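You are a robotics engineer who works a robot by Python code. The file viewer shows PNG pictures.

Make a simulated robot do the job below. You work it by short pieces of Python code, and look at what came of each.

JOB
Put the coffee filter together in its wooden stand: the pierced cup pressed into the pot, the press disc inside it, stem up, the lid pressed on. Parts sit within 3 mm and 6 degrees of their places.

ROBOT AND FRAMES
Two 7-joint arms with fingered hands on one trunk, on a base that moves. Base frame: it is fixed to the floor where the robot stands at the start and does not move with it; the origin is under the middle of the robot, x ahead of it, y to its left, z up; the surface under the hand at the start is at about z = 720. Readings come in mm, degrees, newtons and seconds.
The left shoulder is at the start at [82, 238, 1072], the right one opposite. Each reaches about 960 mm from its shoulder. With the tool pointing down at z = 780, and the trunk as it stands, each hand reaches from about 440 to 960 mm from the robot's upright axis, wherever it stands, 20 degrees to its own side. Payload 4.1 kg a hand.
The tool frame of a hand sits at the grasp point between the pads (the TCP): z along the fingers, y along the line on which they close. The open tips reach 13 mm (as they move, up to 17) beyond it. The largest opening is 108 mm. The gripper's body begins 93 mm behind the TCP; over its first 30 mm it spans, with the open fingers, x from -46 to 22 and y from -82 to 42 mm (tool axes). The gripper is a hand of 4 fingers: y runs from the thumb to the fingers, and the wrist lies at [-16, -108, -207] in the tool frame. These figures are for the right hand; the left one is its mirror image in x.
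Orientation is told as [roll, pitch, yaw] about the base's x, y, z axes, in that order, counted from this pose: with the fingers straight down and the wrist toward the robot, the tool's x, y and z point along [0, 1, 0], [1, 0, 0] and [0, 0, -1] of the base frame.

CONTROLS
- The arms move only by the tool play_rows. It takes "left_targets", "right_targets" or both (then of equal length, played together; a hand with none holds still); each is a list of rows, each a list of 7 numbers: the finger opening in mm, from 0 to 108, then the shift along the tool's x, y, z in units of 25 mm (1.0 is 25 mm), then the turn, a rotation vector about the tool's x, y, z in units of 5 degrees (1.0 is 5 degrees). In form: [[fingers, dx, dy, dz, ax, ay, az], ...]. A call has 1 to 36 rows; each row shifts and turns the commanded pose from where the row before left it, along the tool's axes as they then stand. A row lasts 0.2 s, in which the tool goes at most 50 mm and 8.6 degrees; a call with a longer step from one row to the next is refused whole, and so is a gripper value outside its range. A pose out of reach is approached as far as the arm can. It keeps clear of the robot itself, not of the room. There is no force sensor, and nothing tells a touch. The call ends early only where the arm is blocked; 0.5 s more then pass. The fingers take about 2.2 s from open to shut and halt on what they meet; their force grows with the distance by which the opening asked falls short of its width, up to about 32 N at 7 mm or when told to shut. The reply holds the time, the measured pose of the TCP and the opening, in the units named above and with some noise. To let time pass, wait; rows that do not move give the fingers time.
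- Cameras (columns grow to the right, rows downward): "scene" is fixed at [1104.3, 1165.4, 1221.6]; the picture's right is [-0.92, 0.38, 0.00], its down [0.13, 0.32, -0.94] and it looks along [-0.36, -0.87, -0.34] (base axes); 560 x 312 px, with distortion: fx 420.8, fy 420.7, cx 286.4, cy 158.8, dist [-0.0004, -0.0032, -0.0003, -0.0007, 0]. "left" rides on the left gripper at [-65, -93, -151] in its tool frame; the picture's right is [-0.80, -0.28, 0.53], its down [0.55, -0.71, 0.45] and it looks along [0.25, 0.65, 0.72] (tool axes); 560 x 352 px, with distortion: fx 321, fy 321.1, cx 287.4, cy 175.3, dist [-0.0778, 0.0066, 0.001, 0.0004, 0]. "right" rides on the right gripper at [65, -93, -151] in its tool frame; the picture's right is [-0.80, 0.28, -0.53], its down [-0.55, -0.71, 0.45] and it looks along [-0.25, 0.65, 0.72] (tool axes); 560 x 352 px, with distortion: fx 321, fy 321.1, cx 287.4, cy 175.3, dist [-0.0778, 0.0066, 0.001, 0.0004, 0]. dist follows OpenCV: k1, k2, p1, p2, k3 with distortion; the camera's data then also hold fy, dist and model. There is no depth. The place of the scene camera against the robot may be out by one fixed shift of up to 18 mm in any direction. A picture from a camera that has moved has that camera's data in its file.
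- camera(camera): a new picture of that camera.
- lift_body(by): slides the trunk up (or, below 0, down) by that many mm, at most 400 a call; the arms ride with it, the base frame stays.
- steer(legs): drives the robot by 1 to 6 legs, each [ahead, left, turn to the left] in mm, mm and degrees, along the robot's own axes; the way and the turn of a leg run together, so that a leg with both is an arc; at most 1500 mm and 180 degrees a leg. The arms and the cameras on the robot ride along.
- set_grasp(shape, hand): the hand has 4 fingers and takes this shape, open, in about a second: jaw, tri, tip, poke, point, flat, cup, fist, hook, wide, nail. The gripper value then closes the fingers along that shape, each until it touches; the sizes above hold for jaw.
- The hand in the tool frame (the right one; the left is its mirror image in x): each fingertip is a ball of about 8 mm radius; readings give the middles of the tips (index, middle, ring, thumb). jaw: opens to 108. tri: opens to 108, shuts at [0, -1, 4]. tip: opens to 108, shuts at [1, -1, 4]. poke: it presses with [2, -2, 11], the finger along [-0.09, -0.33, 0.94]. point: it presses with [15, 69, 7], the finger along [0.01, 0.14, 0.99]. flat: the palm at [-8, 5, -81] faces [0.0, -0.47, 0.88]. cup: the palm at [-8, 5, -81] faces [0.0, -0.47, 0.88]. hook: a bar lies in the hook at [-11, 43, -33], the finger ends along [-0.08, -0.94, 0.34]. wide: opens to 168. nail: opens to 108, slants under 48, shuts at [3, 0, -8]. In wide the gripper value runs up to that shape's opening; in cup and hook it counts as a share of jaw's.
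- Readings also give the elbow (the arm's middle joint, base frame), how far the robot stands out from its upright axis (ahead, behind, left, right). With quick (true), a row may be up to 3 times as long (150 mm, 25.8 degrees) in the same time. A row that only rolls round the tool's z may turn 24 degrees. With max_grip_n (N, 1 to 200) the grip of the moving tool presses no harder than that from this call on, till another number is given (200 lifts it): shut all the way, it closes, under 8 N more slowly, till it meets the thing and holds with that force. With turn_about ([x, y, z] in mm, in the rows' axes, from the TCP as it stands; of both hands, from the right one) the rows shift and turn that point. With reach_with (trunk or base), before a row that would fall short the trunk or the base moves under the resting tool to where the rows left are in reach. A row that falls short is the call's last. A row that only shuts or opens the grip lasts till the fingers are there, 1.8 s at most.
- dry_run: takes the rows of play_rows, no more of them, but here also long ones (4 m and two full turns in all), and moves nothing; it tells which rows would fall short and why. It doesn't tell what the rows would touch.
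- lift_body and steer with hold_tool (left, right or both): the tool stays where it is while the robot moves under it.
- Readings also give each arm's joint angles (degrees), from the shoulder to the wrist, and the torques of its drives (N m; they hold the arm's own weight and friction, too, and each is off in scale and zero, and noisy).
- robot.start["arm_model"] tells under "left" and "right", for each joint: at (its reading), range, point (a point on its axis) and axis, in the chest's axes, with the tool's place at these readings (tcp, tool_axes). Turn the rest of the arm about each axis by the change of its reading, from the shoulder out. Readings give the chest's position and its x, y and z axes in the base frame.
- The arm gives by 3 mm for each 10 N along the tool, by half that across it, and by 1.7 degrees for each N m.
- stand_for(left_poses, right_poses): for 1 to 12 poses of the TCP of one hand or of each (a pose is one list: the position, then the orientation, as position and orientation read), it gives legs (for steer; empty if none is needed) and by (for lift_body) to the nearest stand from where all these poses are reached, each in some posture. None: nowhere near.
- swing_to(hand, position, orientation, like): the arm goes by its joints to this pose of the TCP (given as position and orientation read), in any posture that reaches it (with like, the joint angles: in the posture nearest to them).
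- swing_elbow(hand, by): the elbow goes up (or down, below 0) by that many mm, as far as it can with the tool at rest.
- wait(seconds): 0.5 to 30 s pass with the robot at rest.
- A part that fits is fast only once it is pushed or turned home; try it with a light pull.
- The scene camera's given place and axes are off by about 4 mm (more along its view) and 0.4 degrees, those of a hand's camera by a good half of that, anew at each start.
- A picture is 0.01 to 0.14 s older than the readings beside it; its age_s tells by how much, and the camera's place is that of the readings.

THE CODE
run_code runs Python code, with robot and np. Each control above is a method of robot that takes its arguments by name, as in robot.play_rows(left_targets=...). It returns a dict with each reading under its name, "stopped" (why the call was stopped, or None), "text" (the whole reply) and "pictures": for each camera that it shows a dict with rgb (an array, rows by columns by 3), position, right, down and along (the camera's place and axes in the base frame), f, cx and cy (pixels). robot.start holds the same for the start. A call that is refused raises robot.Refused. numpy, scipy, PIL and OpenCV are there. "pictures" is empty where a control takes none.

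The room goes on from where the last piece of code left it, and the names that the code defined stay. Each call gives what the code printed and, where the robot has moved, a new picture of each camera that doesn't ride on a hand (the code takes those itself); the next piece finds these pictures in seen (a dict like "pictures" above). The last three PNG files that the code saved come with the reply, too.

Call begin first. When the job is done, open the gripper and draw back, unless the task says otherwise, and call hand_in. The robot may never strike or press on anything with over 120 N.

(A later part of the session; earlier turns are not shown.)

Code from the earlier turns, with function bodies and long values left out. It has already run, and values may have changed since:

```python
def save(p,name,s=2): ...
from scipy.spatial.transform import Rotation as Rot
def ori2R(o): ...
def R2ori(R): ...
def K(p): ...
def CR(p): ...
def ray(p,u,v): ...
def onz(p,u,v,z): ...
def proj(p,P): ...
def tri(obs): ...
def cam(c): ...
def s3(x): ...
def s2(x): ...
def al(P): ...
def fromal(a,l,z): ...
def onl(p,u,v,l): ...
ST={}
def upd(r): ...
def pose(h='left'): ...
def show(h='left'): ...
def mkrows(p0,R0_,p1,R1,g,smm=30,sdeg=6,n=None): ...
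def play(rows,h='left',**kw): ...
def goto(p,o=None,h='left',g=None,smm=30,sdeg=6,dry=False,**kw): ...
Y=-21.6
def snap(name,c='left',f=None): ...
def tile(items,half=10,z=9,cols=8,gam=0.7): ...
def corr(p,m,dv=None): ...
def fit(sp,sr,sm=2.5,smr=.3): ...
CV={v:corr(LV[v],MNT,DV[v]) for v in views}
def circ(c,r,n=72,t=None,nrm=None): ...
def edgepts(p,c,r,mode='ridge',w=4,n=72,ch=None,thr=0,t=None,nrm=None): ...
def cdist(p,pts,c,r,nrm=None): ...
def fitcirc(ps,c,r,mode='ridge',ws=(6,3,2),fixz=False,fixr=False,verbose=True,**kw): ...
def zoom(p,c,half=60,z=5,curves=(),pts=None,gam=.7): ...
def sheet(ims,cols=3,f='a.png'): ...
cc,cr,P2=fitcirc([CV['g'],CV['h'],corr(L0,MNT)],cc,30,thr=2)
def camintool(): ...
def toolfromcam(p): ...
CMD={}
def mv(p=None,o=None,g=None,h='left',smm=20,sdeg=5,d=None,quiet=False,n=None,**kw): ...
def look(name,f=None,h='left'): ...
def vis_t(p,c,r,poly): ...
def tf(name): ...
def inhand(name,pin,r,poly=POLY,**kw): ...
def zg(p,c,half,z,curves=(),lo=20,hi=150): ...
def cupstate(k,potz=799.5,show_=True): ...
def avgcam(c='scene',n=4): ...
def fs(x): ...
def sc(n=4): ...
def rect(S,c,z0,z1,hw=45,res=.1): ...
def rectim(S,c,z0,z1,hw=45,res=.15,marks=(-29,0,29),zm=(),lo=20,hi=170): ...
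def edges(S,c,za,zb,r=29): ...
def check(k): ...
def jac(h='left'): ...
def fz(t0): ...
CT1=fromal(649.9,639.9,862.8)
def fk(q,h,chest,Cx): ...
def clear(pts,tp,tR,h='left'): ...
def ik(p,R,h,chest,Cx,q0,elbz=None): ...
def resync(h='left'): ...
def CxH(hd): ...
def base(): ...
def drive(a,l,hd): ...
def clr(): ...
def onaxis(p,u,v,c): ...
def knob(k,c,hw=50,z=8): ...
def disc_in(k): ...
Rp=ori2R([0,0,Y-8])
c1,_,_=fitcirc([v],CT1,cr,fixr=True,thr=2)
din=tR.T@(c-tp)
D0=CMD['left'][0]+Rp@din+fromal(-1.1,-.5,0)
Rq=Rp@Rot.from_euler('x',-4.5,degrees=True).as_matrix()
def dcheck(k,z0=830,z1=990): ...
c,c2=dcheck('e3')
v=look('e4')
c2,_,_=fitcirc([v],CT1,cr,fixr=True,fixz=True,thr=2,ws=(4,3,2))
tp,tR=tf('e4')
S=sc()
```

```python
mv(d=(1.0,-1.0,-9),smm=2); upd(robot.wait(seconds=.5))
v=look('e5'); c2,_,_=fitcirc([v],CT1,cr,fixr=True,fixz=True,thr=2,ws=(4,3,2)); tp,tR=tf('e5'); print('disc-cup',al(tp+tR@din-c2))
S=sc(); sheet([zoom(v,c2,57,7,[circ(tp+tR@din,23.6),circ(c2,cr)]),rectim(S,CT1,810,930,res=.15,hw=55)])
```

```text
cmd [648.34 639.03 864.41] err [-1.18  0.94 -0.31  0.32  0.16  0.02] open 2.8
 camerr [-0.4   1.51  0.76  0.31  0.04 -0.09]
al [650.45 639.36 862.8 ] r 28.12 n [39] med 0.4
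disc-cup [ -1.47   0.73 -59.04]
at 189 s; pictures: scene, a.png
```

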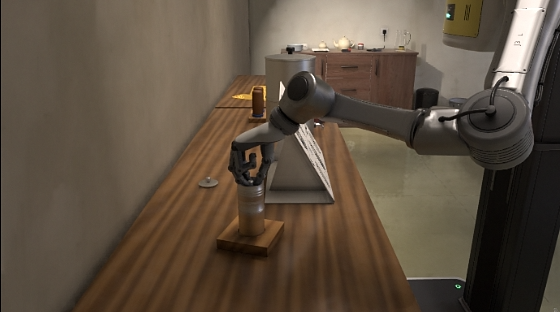

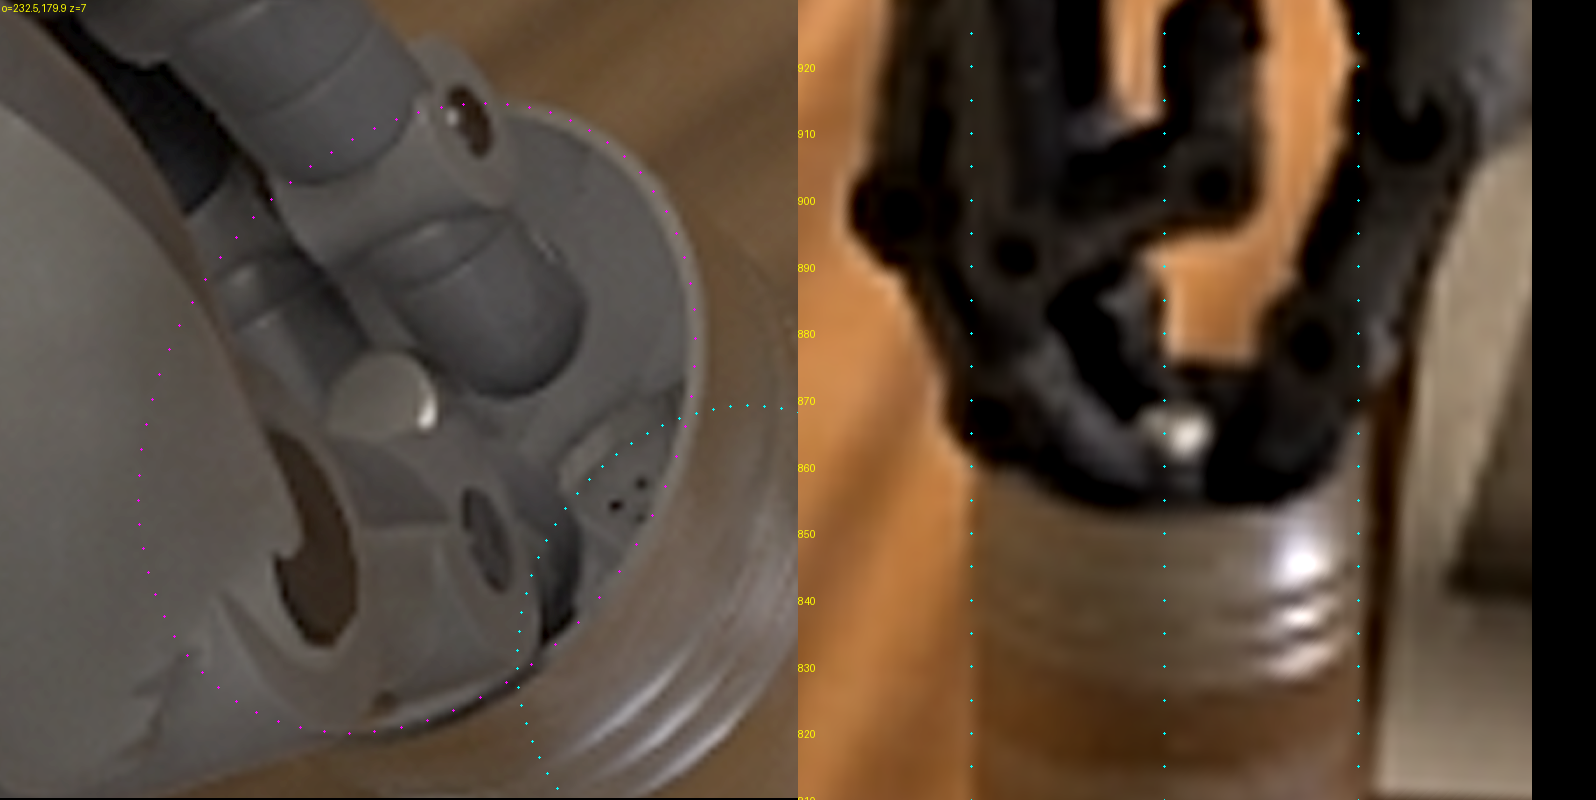

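```python
r=mv(g=11); upd(robot.wait(seconds=1)); print(ST['left_fingertips'],ST['left_opening'])
v=look('e6'); i1=zoom(v,CT1,57,7)
mv(d=(0,0,12),smm=4); mv(g=24,d=(0,0,50),smm=10)
mv(fromal(690,700,930),[0,0,Y-8],g=50,smm=20)
v=look('e7','b.png'); c2,_,_=fitcirc([v],CT1,cr,fixr=True,thr=2)
sheet([i1,zoom(v,c2-[0,0,20],57,7,[circ(c2,cr),circ(c2-[0,0,5],6,18),circ(c2-[0,0,68],23.6)])])
```

```text
cmd [648.34 639.03 864.41] err [-1.14  0.85  0.19  0.21  0.07 -0.18] open 11.9
[[-9.9, 11.1, 3.7], [10.1, 13.0, 5.4], [26.6, -4.4, -70.6], [-0.6, -14.5, 3.3]] 10.9
 camerr [-0.42  1.33  2.38  0.28  0.02  0.  ]
cmd [648.34 639.03 876.41] err [-0.07  0.85 -1.21  0.21  0.07 -0.18] open 14.2
cmd [648.34 639.03 926.41] err [-0.55  0.98  0.89  0.24  0.27 -0.08] open 21.8
cmd [690. 700. 930.] err [ 0.9   3.33 -0.3   0.13  0.18 -0.3 ] open 48.9
 camerr [ 0.29  2.7  -0.06  0.11 -0.12 -0.16]
al [649.3  640.62 863.33] r 28.12 n [72] med 0.01
at 197 s; pictures: scene, b.png, a.png
```

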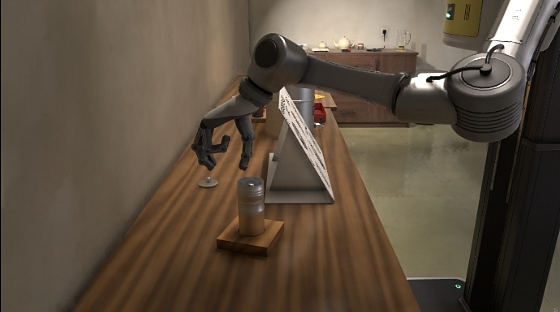

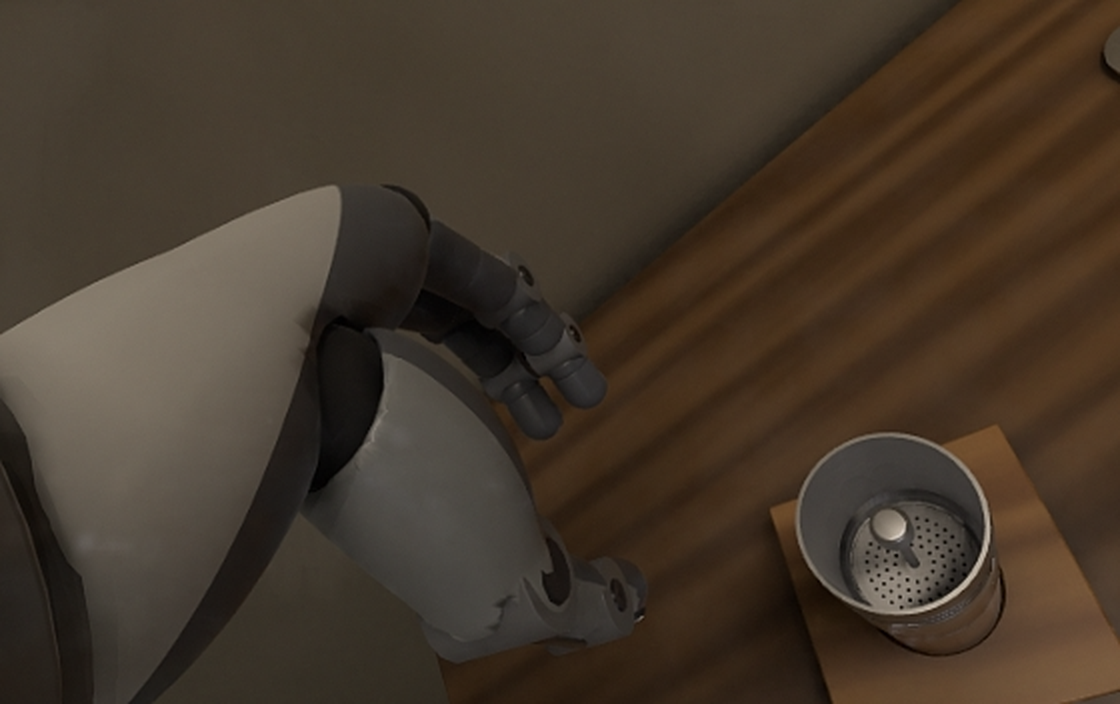

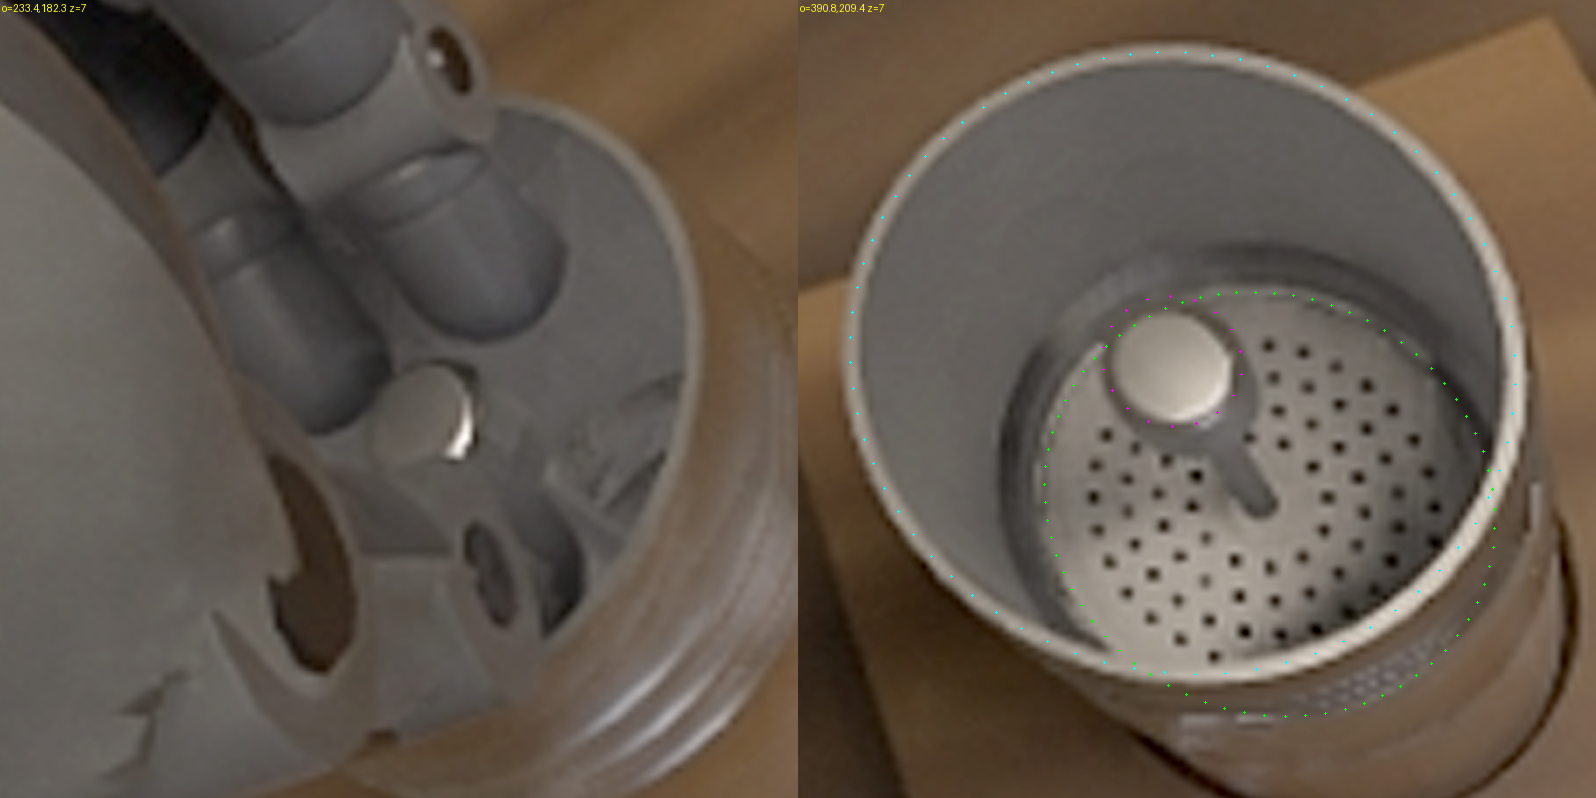

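```python
mv(fromal(640,665,930),[0,0,Y-50],smm=25); v=look('e8'); c3,_,_=fitcirc([v],CT1,cr,fixr=True,thr=2)
i1=zoom(v,c3-[0,0,20],57,7,[circ(c3,cr),circ(c3-[0,0,5],6,18),circ(c3-[0,0,68],23.6)])
mv(fromal(560,660,1020),[0,0,Y-50],smm=25)
upd(robot.lift_body(by=-60))
drive(140,400,0); show(); show('right'); clr()
Cx=np.array(ST['chest axes']).T; ch=np.array(ST['chest position'])
for yw in (-50,-70):
    q,e=ik(fromal(803,317,742),ori2R([0,0,Y+yw]),'left',ch,Cx,np.array(ST['left_joint angles'])); tp,tR,pts=fk(q,'left',ch,Cx)
    print(yw,'e%.0f'%e,q.round(),al(pts[3]).round(),clear(pts,tp,tR))
i1.save('a.png')
```

```text
cmd [640. 665. 930.] err [ 0.84  0.98  0.6   0.27 -0.17 -0.  ] open 48.9
 camerr [-0.33  0.11  0.74  0.06 -0.13  0.19]
al [648.35 639.74 863.34] r 28.12 n [72] med 0.01
cmd [ 560.  660. 1020.] err [-0.83  0.64  0.6   0.19 -0.23  0.1 ] open 48.9
[140.6 397.9   0. ] 0.3000000000000007
left [879.4 362.3 960.9] al [684.27 660.59 960.9 ] [0.0, 0.0, -71.5] open 48.9 q [29.4, 68.6, -36.5, 127.7, 67.6, -58.0, 7.6] elb [ 363.5   975.84 1147.  ] base [277.2, 318.2, -21.3] chest [278.0, 318.8, 1257.2]
right [ 483.5 -217.1 1278.7] al [ 529.47  -23.87 1278.7 ] [0.1, -0.2, -21.7] open 107.5 q [70.9, 131.5, -53.5, 121.8, -66.4, 61.7, -163.1] elb [ 111.87 -161.67 1436.9 ] base [277.2, 318.2, -21.3] chest [278.0, 318.8, 1257.2]
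clear {'upper': 429, 'fore': 303, 'wrist': 258, 'hand': 211, 'palm': 189, 'cam': 233} elbow [ 363.  976. 1147.] q [29.4, 68.6, -36.5, 127.7, 67.6, -58.0, 7.6]
-50 e0 [ 46.  10. -60.  69.  38. -47.  12.] [ 502.  643. 1001.] {'upper': 142, 'fore': 33, 'wrist': 115, 'hand': 137, 'palm': 138, 'cam': 74}
-70 e0 [ 51.  11. -61.  63.  62. -46. -20.] [ 526.  639. 1030.] {'upper': 135, 'fore': 55, 'wrist': 149, 'hand': 162, 'palm': 155, 'cam': 94}
at 205 s; pictures: scene, a.png
```

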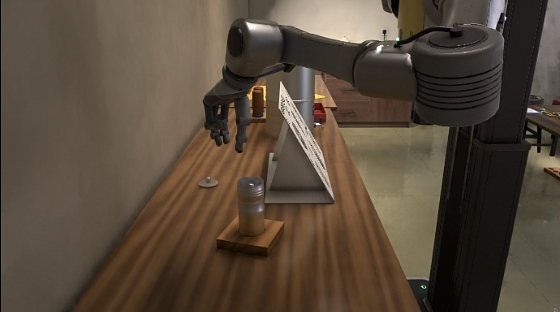

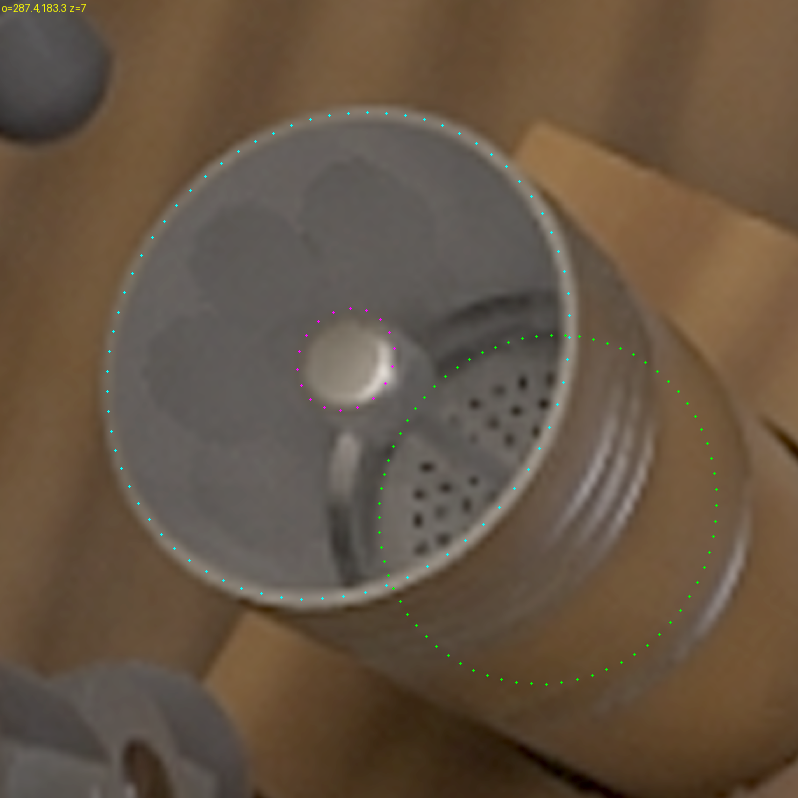

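```python
YL=Y-75; Rl=ori2R([0,0,YL])
mv(fromal(770,520,940),Rl,smm=25); clr()
mv(fromal(800,420,830),Rl,smm=20); clr(); look('l1')
mv(fromal(820,370,790),Rl,smm=20); clr(); look('l2','b.png')
mv(fromal(830,330,800),[0,0,Y-100],smm=20); clr(); look('l3')
LC=fromal(803.6,317,724)
sheet([zoom(CV[k],LC+[0,0,8],50,6,[circ(LC,29)]) for k in('l1','l2','l3')])
```

```text
cmd [770. 520. 940.] err [-1.01 -0.32 -0.7   0.14  0.25  0.1 ] open 48.9
clear {'upper': 351, 'fore': 242, 'wrist': 203, 'hand': 170, 'palm': 167, 'cam': 165} elbow [ 502.  857. 1118.] q [49.8, 46.2, -48.0, 104.6, 79.3, -64.6, -18.4]
cmd [800. 420. 830.] err [ 0.02  2.04 -2.    0.26  0.17  0.1 ] open 48.9
clear {'upper': 252, 'fore': 148, 'wrist': 160, 'hand': 165, 'palm': 175, 'cam': 103} elbow [ 526.  760. 1061.] q [50.0, 29.1, -55.7, 85.9, 69.9, -56.9, -22.0]
 camerr [ 0.03  1.   -0.55  0.12 -0.06  0.08]
cmd [820. 370. 790.] err [-0.97  3.21 -1.3   0.19  0.05  0.1 ] open 48.9
clear {'upper': 188, 'fore': 112, 'wrist': 169, 'hand': 184, 'palm': 185, 'cam': 120} elbow [ 541.  695. 1052.] q [52.3, 19.7, -57.7, 71.7, 69.8, -53.0, -26.8]
 camerr [-1.51  0.94 -1.94  0.13 -0.07  0.12]
cmd [830. 330. 800.] err [-0.66  2.23 -1.    0.2  -0.03  0.  ] open 48.9
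clear {'upper': 116, 'fore': 96, 'wrist': 222, 'hand': 212, 'palm': 201, 'cam': 169} elbow [ 570.  595. 1099.] q [63.7, 7.3, -54.2, 43.7, 89.6, -65.7, -67.0]
 camerr [ 0.94  0.55 -1.35 -0.01  0.1   0.19]
at 214 s; pictures: scene, b.png, a.png
```

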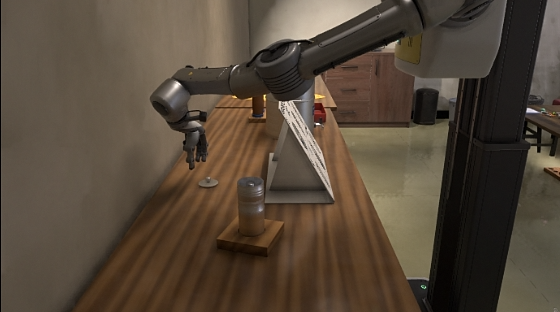

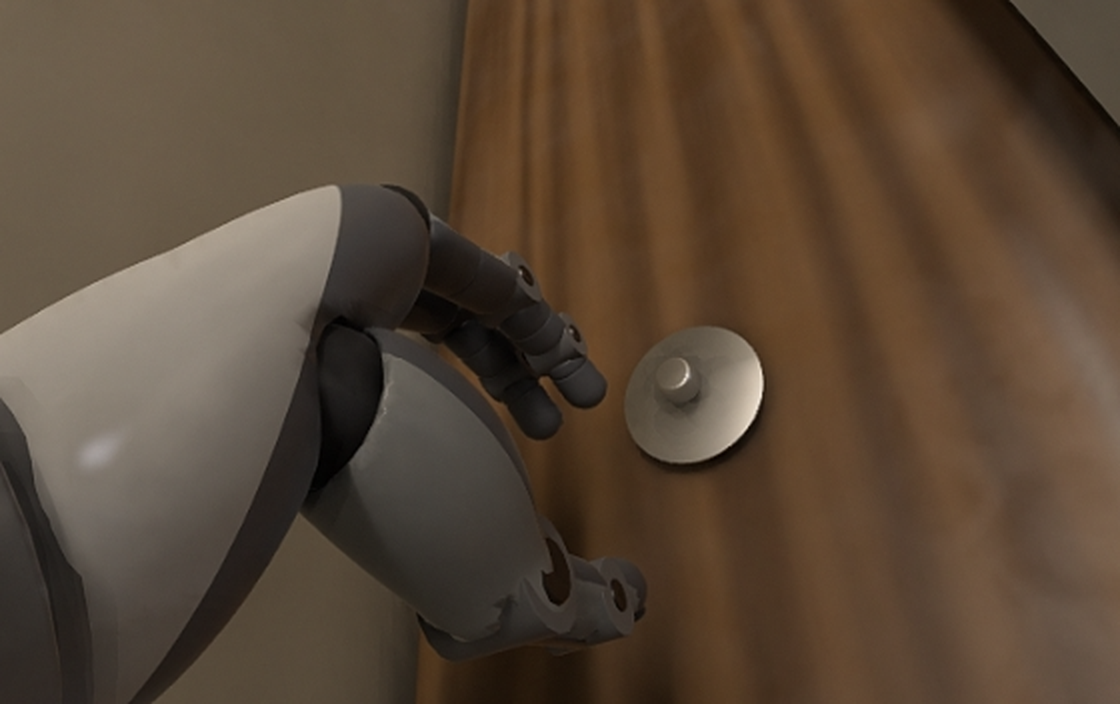

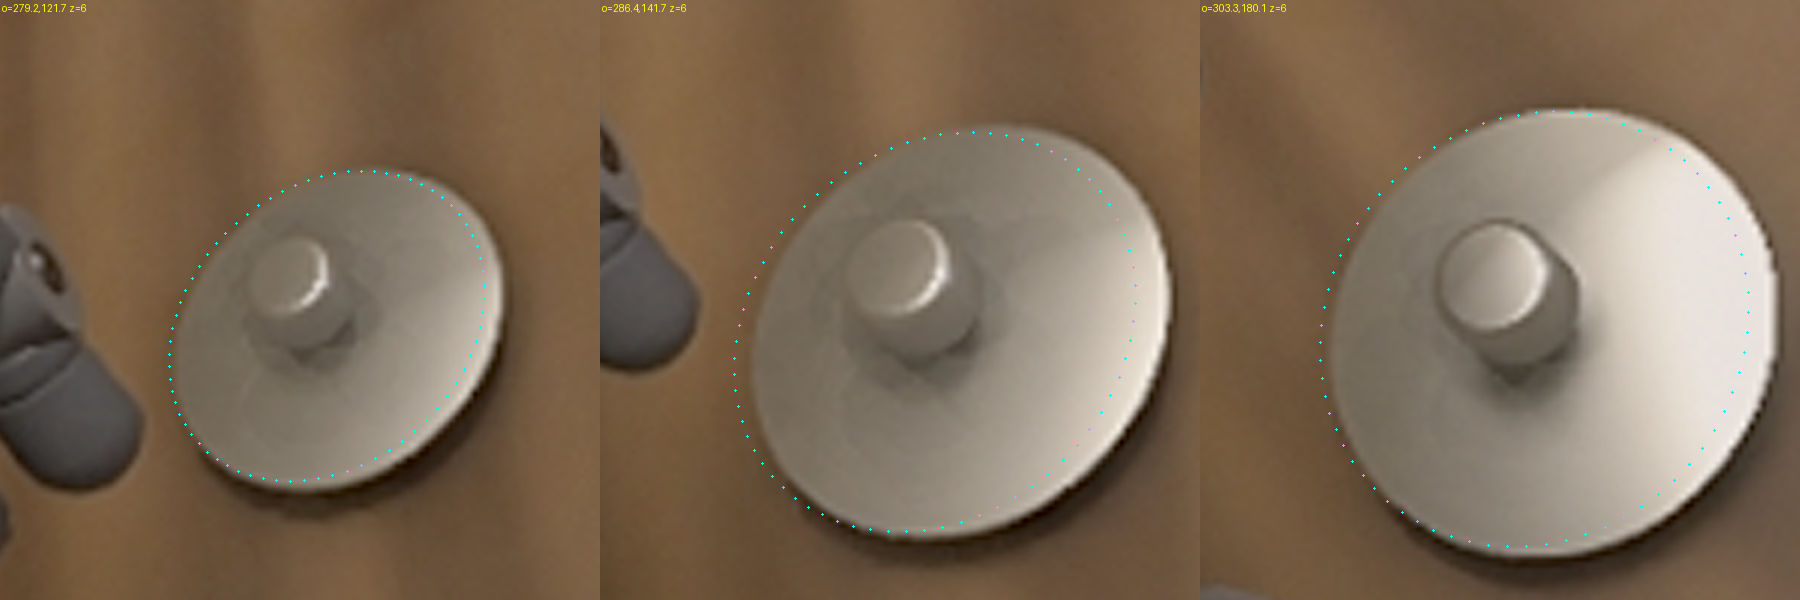

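```python
LC=fromal(800.8,317,726)
lc,lr,_=fitcirc([CV[k] for k in('l1','l2','l3')],LC,29.5,mode='down',ch=(0,0,1),thr=3,ws=(5,3,2))
KT={'l1':(279.2+287/6,121.7+275/6),'l2':(286.4+297/6,141.7+267/6),'l3':(303.3+291/6,180.1+275/6)}
print(al(tri([(CV[k],*u) for k,u in KT.items()])[0]))
cs={}
for k in KT:
    c,r_,_=fitcirc([CV[k]],np.r_[lc[:2],727],29.5,mode='down',fixz=True,ch=(0,0,1),thr=3,ws=(5,3,2)); cs[k]=c; print(al(onaxis(CV[k],*KT[k],c)))
S=sc()
sheet([zoom(CV[k],cs[k]+[0,0,8],44,6,[circ(cs[k],29.5),circ(cs[k]+[0,0,20],6.5,18),circ(cs[k]+[0,0,8],6.5,18)]) for k in KT]+[rectim(S,lc,700,780,res=.15,hw=39)],cols=2)
```

```text
al [801.93 317.64 722.49] r 29.95 n [72, 72, 72] med 0.48
[801.68 316.73 738.77]
al [800.78 320.32 727.  ] r 29.42 n [72] med 0.1
[800.5  320.17 743.94]
al [799.26 319.74 727.  ] r 29.27 n [72] med 0.0
[799.   319.59 743.69]
al [801.73 320.41 727.  ] r 29.34 n [72] med 0.09
[801.39 320.35 744.17]
at 214 s; pictures: a.png
```

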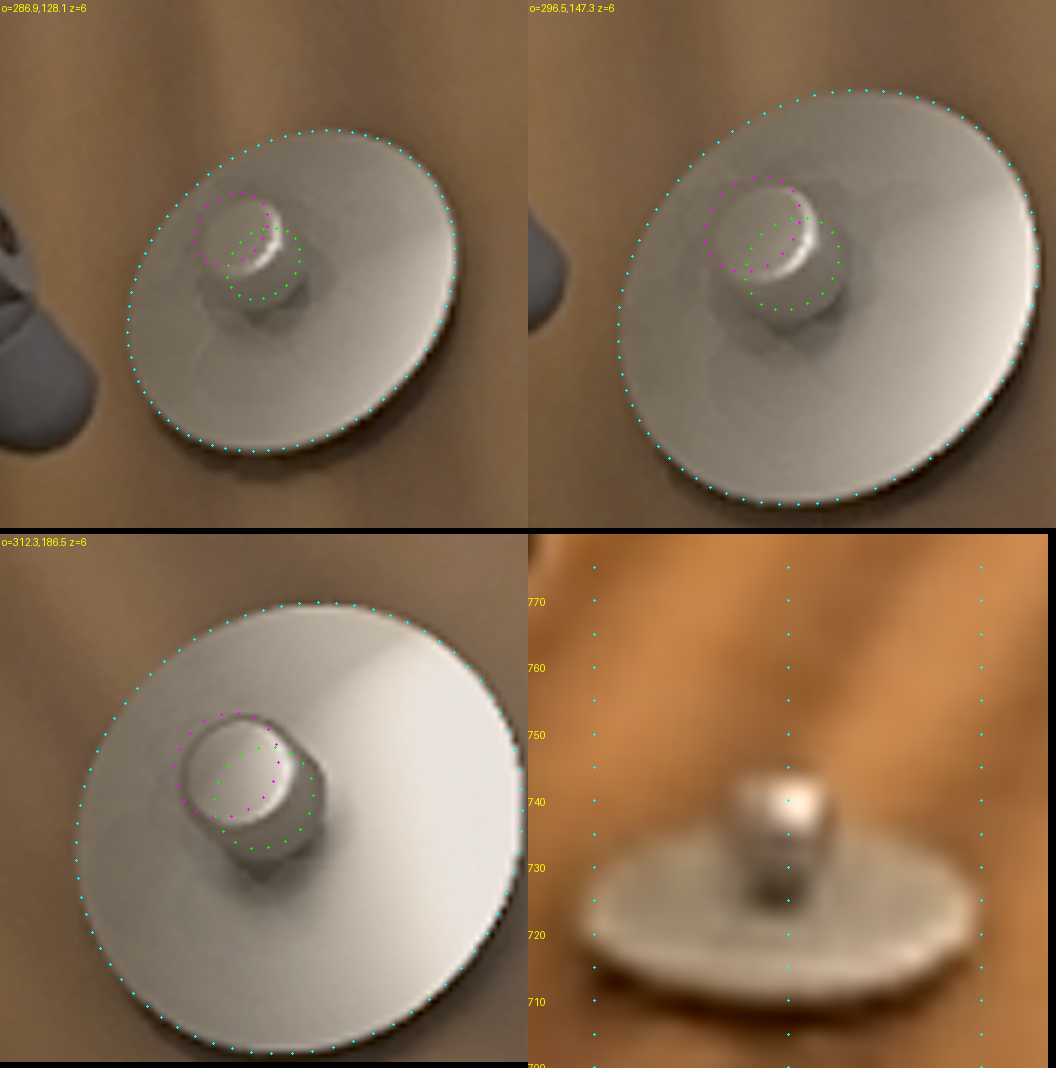

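```python
LZ=723.5; LR=29.8
LC=fromal(801.6,318.2,LZ)
def lidfit(k,c0,**kw):
    v=CV[k]; c,_,P=fitcirc([v],c0,LR,mode='down',fixz=True,fixr=True,ch=(0,0,1),thr=3,ws=(5,3,2),**kw); tp,tR=tf(k); print('  in tool',tR.T@(c-tp)); return c
gp=LC-Rl@[.3,.5,0]
mv(np.r_[gp[:2],790],Rl,g=36); mv(np.r_[gp[:2],762],smm=10); clr(); v=look('l4'); c=lidfit('l4',LC)
tp,tR=tf('l4'); e=tR.T@(c+[0,0,12]-tp)-[.3,.5,0]; e[2]=0
mv(np.r_[(CMD['left'][0]+Rl@e)[:2],741],smm=5); clr(); v=look('l5'); c=lidfit('l5',LC)
S=sc()
sheet([zoom(v,c+[0,0,8],60,7,[circ(c,LR),circ(c+[0,0,17],7,18)]),rectim(S,LC,700,800,res=.125,hw=45)])
```

```text
cmd [801.18 318.61 790.  ] err [ 0.04  2.06  0.2   0.32 -0.02  0.1 ] open 37.7
cmd [801.18 318.61 762.  ] err [ 2.02  1.13 -2.4   0.32 -0.02 -0.  ] open 37.7
clear {'upper': 148, 'fore': 68, 'wrist': 150, 'hand': 168, 'palm': 163, 'cam': 103} elbow [ 538.  654. 1042.] q [52.7, 13.7, -61.9, 67.1, 66.6, -48.8, -23.6]
 camerr [ 1.35  0.75 -1.98  0.29 -0.18  0.04]
al [802.55 318.87 723.5 ] r 29.8 n [62] med 0.1
  in tool [-0.26  0.62 36.52]
cmd [800.71 318.41 741.  ] err [-1.42  2.79  0.6   0.32 -0.02 -0.  ] open 37.5
clear {'upper': 140, 'fore': 61, 'wrist': 151, 'hand': 163, 'palm': 156, 'cam': 96} elbow [ 531.  646. 1035.] q [52.0, 12.2, -62.2, 63.8, 67.3, -47.1, -26.2]
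 camerr [-0.41  1.34 -0.63  0.12 -0.13  0.01]
al [801.19 318.87 723.5 ] r 29.8 n [37] med 0.08
  in tool [ 0.59  1.11 16.87]
at 220 s; pictures: scene, a.png
```

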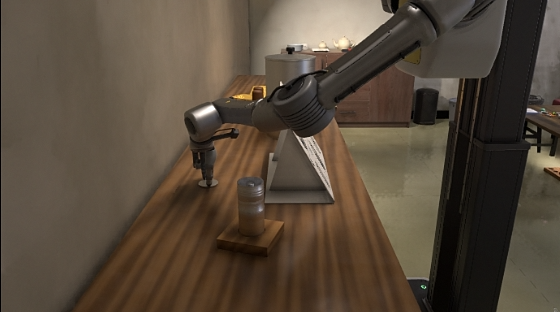

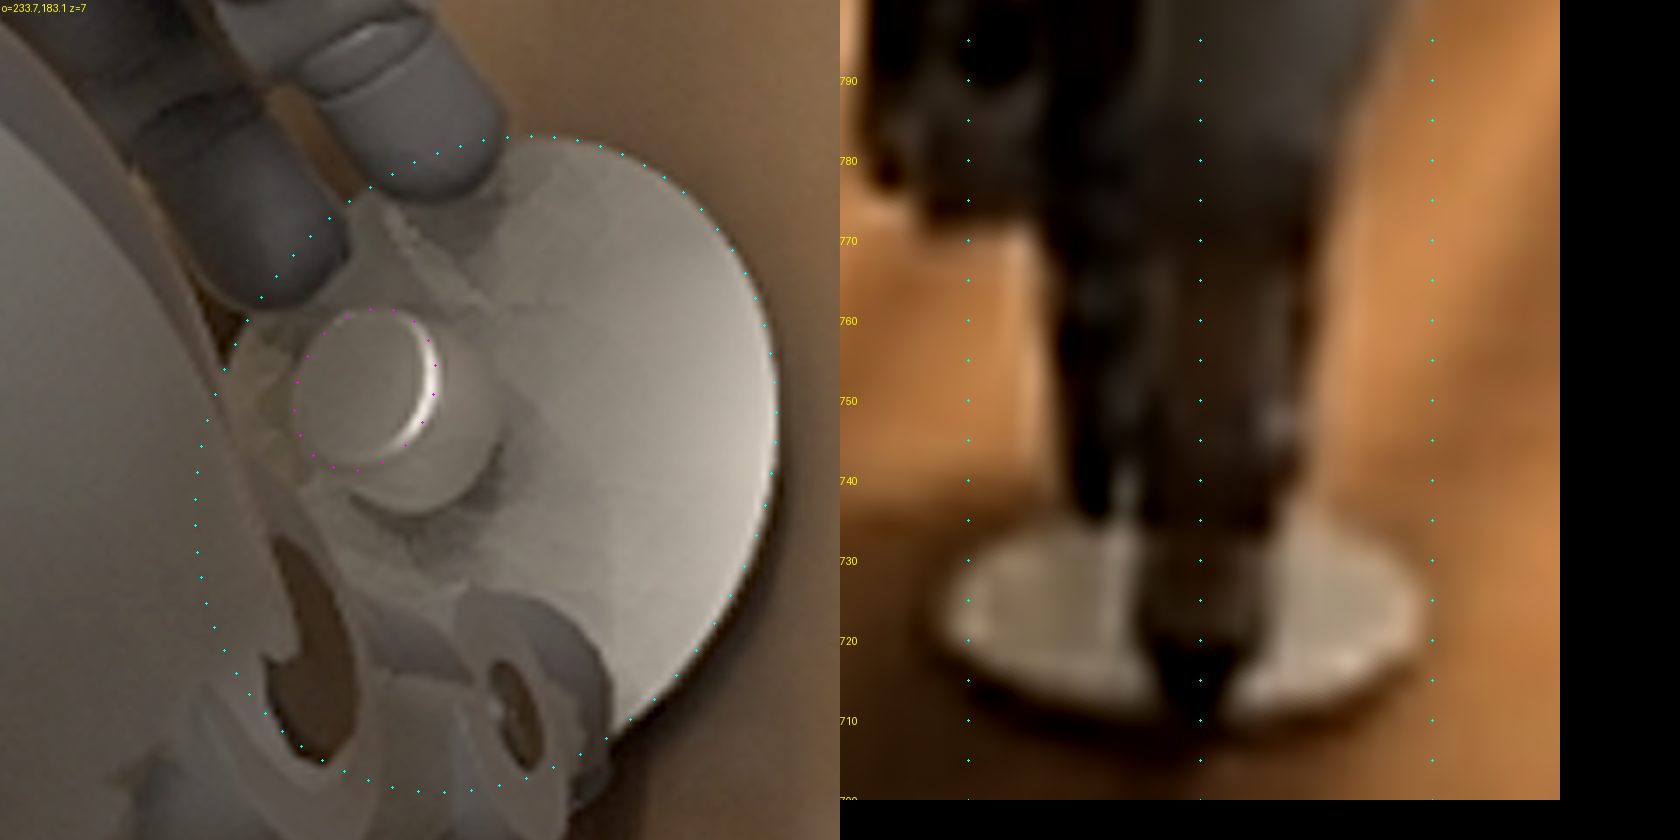

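```python
mv(g=22); r=mv(g=0,max_grip_n=8); upd(robot.wait(seconds=1)); print(ST['left_fingertips'],ST['left_opening'])
v=look('l6'); c=lidfit('l6',c); tp,tR=tf('l6'); lin=tR.T@(c-tp)
i1=zoom(v,c+[0,0,8],57,7,[circ(c,LR),circ(c+[0,0,17],7,18)])
mv(d=(0,0,8),smm=4); mv(d=(0,0,42),smm=8); print(ST['left_fingertips'])
v=look('l7'); tp,tR=tf('l7'); c=lidfit('l7',tp+tR@lin)
sheet([i1,zoom(v,c+[0,0,8],57,7,[circ(c,LR),circ(c+[0,0,17],7,18)])])
```

```text
cmd [800.71 318.41 741.  ] err [ 0.7   2.87  1.1   0.32 -0.02 -0.  ] open 22.6
cmd [800.71 318.41 741.  ] err [ 0.5   2.58  0.6   0.32 -0.02 -0.  ] open 19.5
[[-9.1, 14.4, 3.4], [9.5, 13.9, 3.5], [26.2, -4.4, -70.9], [-1.5, -9.8, 1.6]] 14.7
 camerr [-0.85  1.28  0.82  0.31 -0.06 -0.02]
al [801.06 315.18 723.5 ] r 29.8 n [51] med 0.13
  in tool [-0.04  4.75 18.3 ]
cmd [800.71 318.41 749.  ] err [-0.04  2.04  0.1   0.32 -0.02 -0.  ] open 12.8
cmd [800.71 318.41 791.  ] err [ 0.29  1.74 -0.9   0.32 -0.02 -0.  ] open 13.0
[[-8.8, 13.6, 3.9], [9.6, 13.1, 4.5], [26.2, -4.4, -70.9], [-1.5, -9.8, 1.6]]
 camerr [ 0.92  1.87 -1.12  0.18 -0.06  0.1 ]
al [802.61 315.8  771.57] r 29.8 n [50] med 0.13
  in tool [-0.25  4.63 18.3 ]
at 226 s; pictures: scene, a.png
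```

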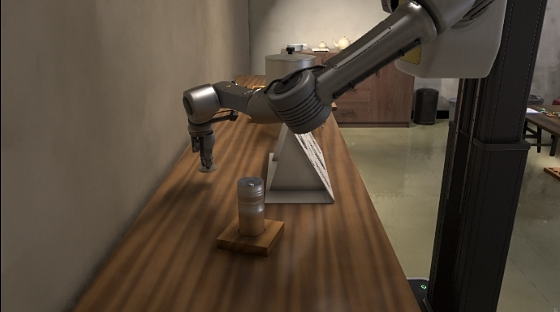

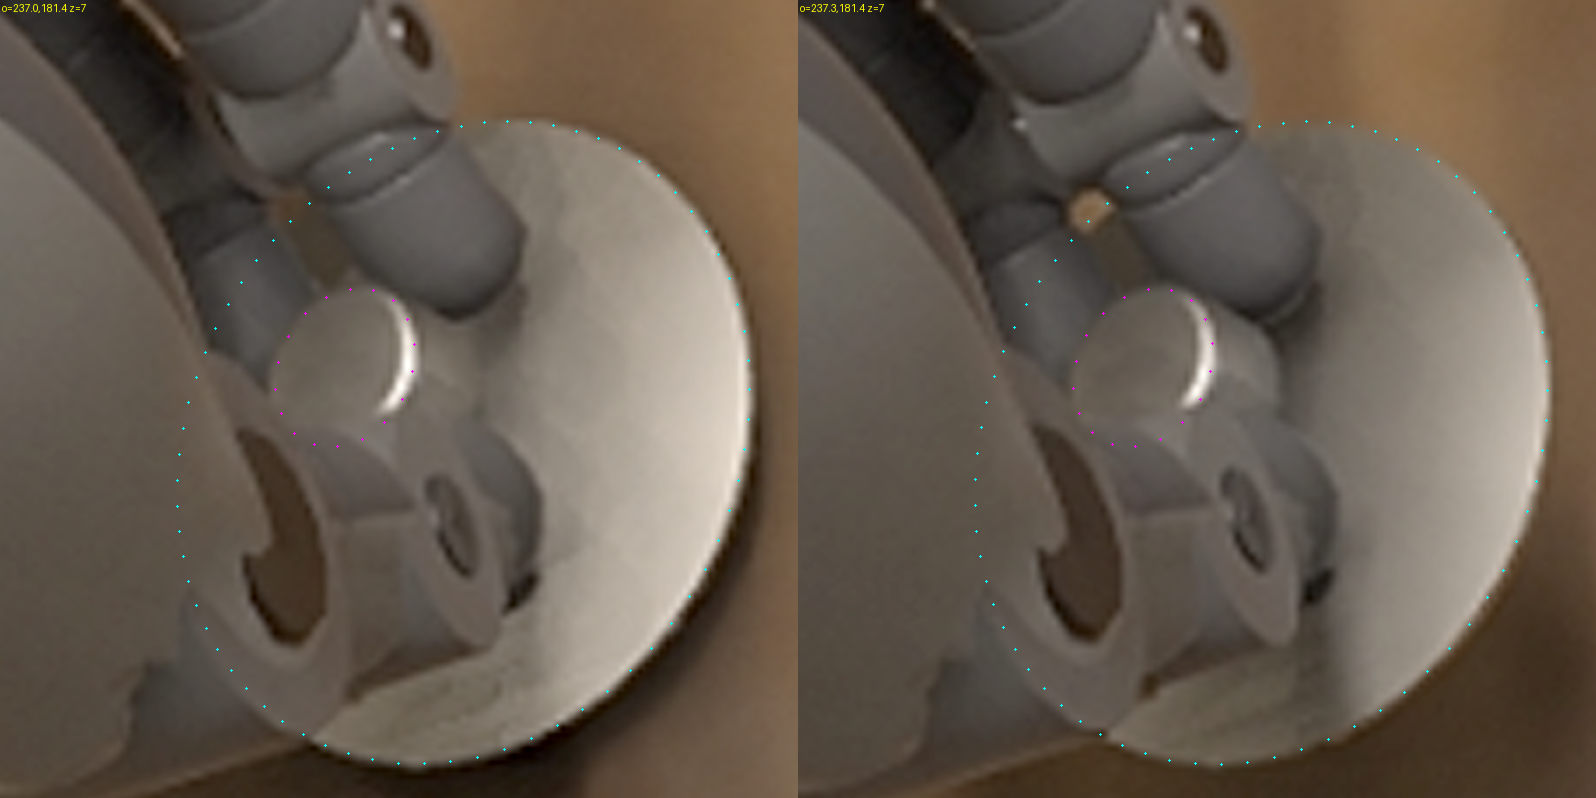

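```python
mv(fromal(795,400,930),Rl,smm=15); clr()
mv(fromal(720,620,940),[0,0,Y-45],smm=18); clr()
Rk=ori2R([0,0,Y-20])
mv(fromal(660,700,925),Rk,smm=18); clr()
v=look('m1'); tp,tR=tf('m1'); c=lidfit('m1',tp+tR@lin); lin=tR.T@(c-tp); c1,_,_=fitcirc([v],CT1,cr,fixr=True,thr=2)
S=sc()
sheet([zoom(v,c+[0,0,8],57,7,[circ(c,LR),circ(c+[0,0,17],7,18)]),rectim(S,c,870,970,res=.125,hw=45)])
```

```text
cmd [795. 400. 930.] err [-1.42  2.18 -0.6   0.34 -0.12 -0.  ] open 12.4
clear {'upper': 269, 'fore': 182, 'wrist': 179, 'hand': 174, 'palm': 168, 'cam': 123} elbow [ 548.  765. 1107.] q [56.6, 32.0, -54.0, 94.7, 71.8, -63.2, -12.3]
cmd [720. 620. 940.] err [-0.44  3.9   0.4   0.07 -0.21  0.  ] open 11.5
clear {'upper': 413, 'fore': 261, 'wrist': 221, 'hand': 189, 'palm': 186, 'cam': 183} elbow [ 400.  940. 1113.] q [33.2, 59.9, -41.4, 122.9, 57.8, -60.8, 15.3]
cmd [660. 700. 925.] err [ 0.54  0.98 -0.8   0.06 -0.13  0.  ] open 11.6
clear {'upper': 434, 'fore': 287, 'wrist': 254, 'hand': 226, 'palm': 227, 'cam': 203} elbow [ 306.  981. 1106.] q [15.1, 66.8, -33.5, 133.2, 38.5, -63.3, 41.4]
 camerr [-0.79  2.23 -0.23 -0.02 -0.14  0.01]
al [663.4  700.5  906.48] r 29.8 n [46] med 0.19
  in tool [-0.2   4.48 18.3 ]
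al [648.74 639.57 862.99] r 28.12 n [72] med 0.01
at 234 s; pictures: scene, a.png
```

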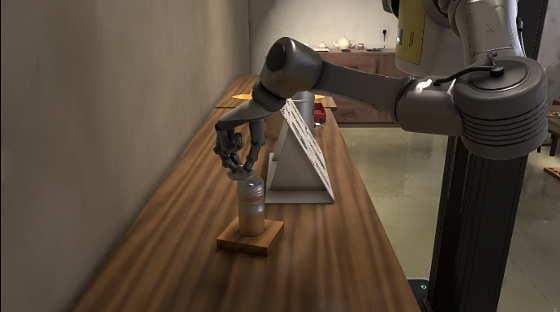

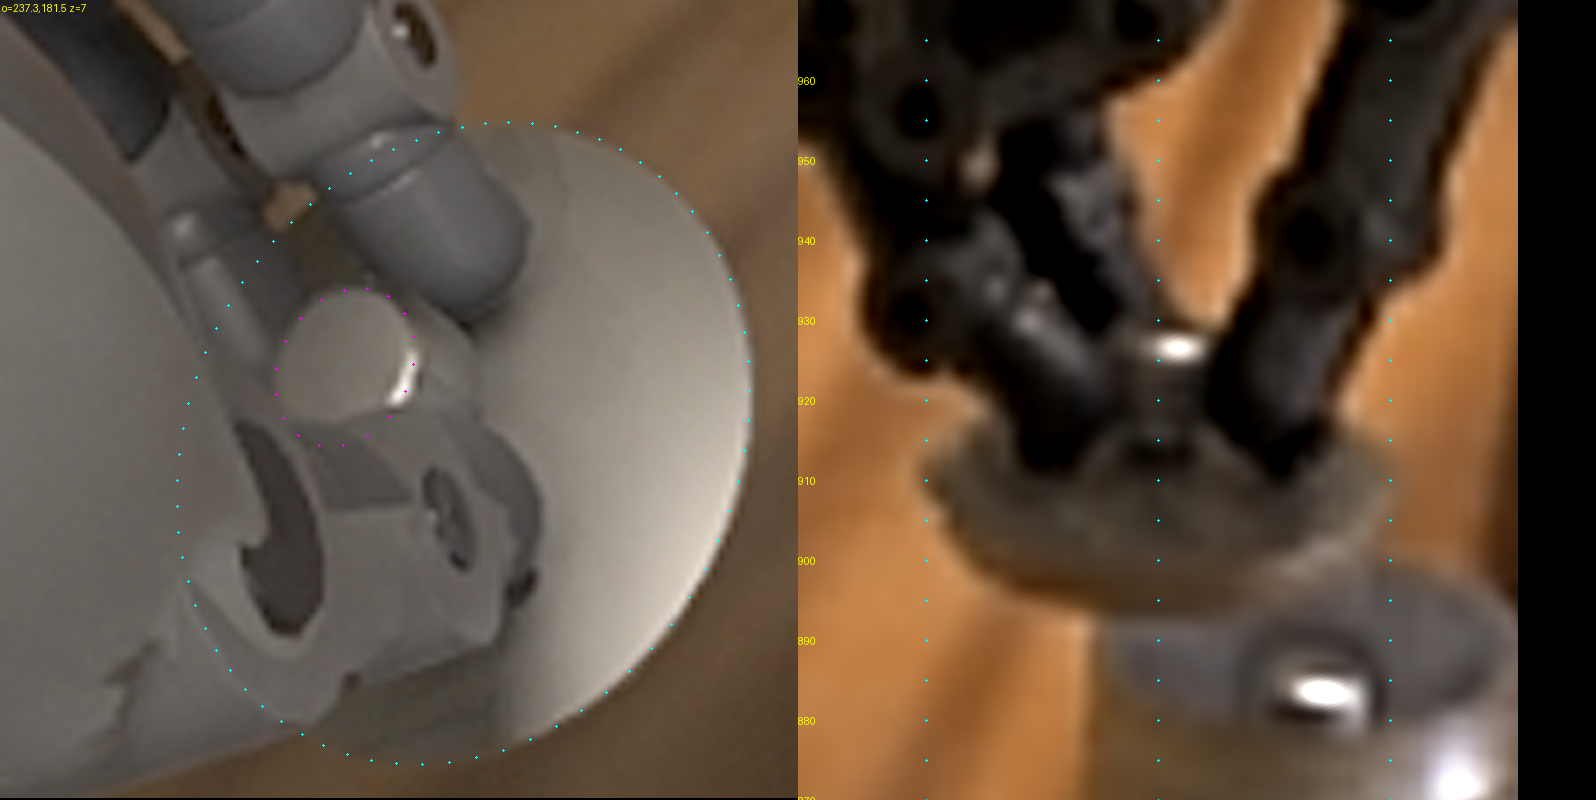

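```python
LR=29.35
o,d=np.array(v['position']),c-v['position']; c=lidfit('m1',o+d*(c[2]+3.4-o[2])/d[2]); lin=tR.T@(c-tp)
CT2=fromal(649.3,639.9,863)
mv(np.r_[(CT2-Rk@lin)[:2],925],Rk,smm=15)
mv(np.r_[(CT2-Rk@lin)[:2],877+lin[2]],Rk,smm=8)
def lcheck(k):
    v=look(k); tp,tR=tf(k); c=lidfit(k,tp+tR@lin); S=sc()
    sheet([zoom(v,c-[0,0,5],57,7,[circ(c,LR),circ(c+[0,0,17],7,18),circ(CT2,cr)]),rectim(S,CT2,825,925,res=.125,hw=45)])
    for za,zb in((775,795),(825,835),(835,845)): print('  ',za,zb,edges(S,CT2,za,zb))
    return v,c,S
v,c,S=lcheck('m2')
```

```text
al [661.21 700.04 909.88] r 29.35 n [45] med 0.19
  in tool [-1.38  2.59 14.9 ]
cmd [647.34 642.08 925.  ] err [-1.41  1.81  1.2   0.09 -0.03  0.  ] open 11.8
cmd [647.34 642.08 891.9 ] err [-1.88  1.63 -0.7   0.09 -0.03  0.  ] open 11.0
 camerr [-1.35  2.13  2.02  0.09 -0.24 -0.01]
al [647.92 642.29 879.03] r 29.35 n [46] med 0.38
  in tool [-1.18  2.42 14.9 ]
   775 795 [-29.5  25.3  -2.1  54.8]
   825 835 [-29.    29.1    0.05  58.1 ]
   835 845 [-29.9   29.4   -0.25  59.3 ]
at 237 s; pictures: scene, a.png
```

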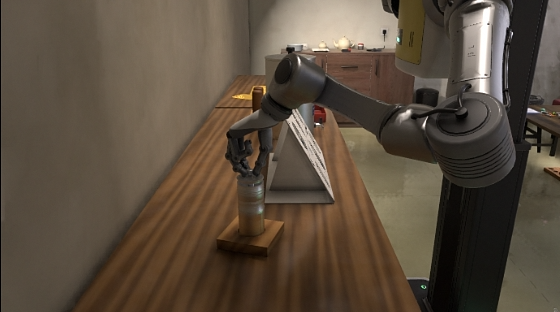

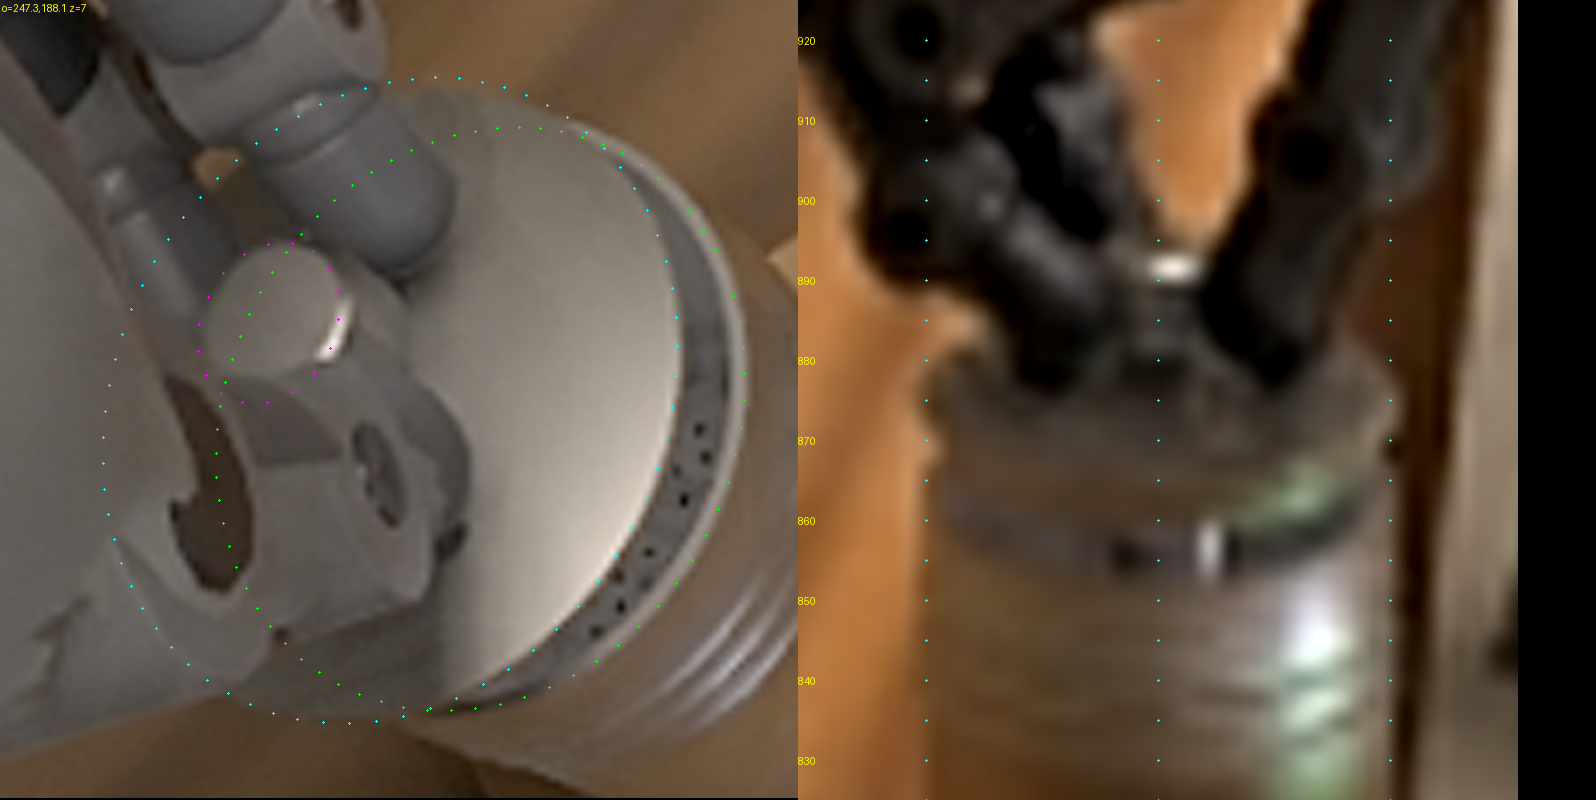

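```python
def loff(k):
    v=CV[k]; tp,tR=tf(k); c0=tp+tR@lin
    PL=[(305,190),(400,190),(400,300),(312,300),(318,240)]
    c,_,P=fitcirc([v],c0,LR,mode='down',fixz=True,fixr=True,ch=(0,0,1),thr=3,ws=(3,2),t=vis_t(v,c0,LR,[(322,208),(400,208),(400,300),(312,300),(318,240)]))
    c2,_,P2=fitcirc([v],CT2,cr,fixz=True,fixr=True,thr=2,ws=(3,2),t=vis_t(v,CT2,cr,[(335,205),(400,205),(400,300),(322,300),(322,280),(340,250)]))
    d=al(c-c2); rad=al(c2-v['position'])[:2]; rad/=np.linalg.norm(rad); print('lid-cup',d,'radial',d[:2]@rad,'tang',d[:2]@[-rad[1],rad[0]],rad,'lid in tool',tR.T@(c-tp))
    return c,c2
c,c2=loff('m2')
zg(v,c-[0,0,5],57,9,[circ(c,LR),circ(c+[0,0,17],7,18),circ(c2,cr)]).save('a.png')
```

```text
al [648.01 642.03 879.03] r 29.35 n [36] med 0.18
al [650.02 639.87 863.  ] r 28.12 n [43] med 0.01
lid-cup [-2.01  2.16 16.03] radial -1.485888455541488 tang 2.543142038558804 [0.98 0.22] lid in tool [-1.41  2.59 14.9 ]
at 237 s; pictures: a.png
```

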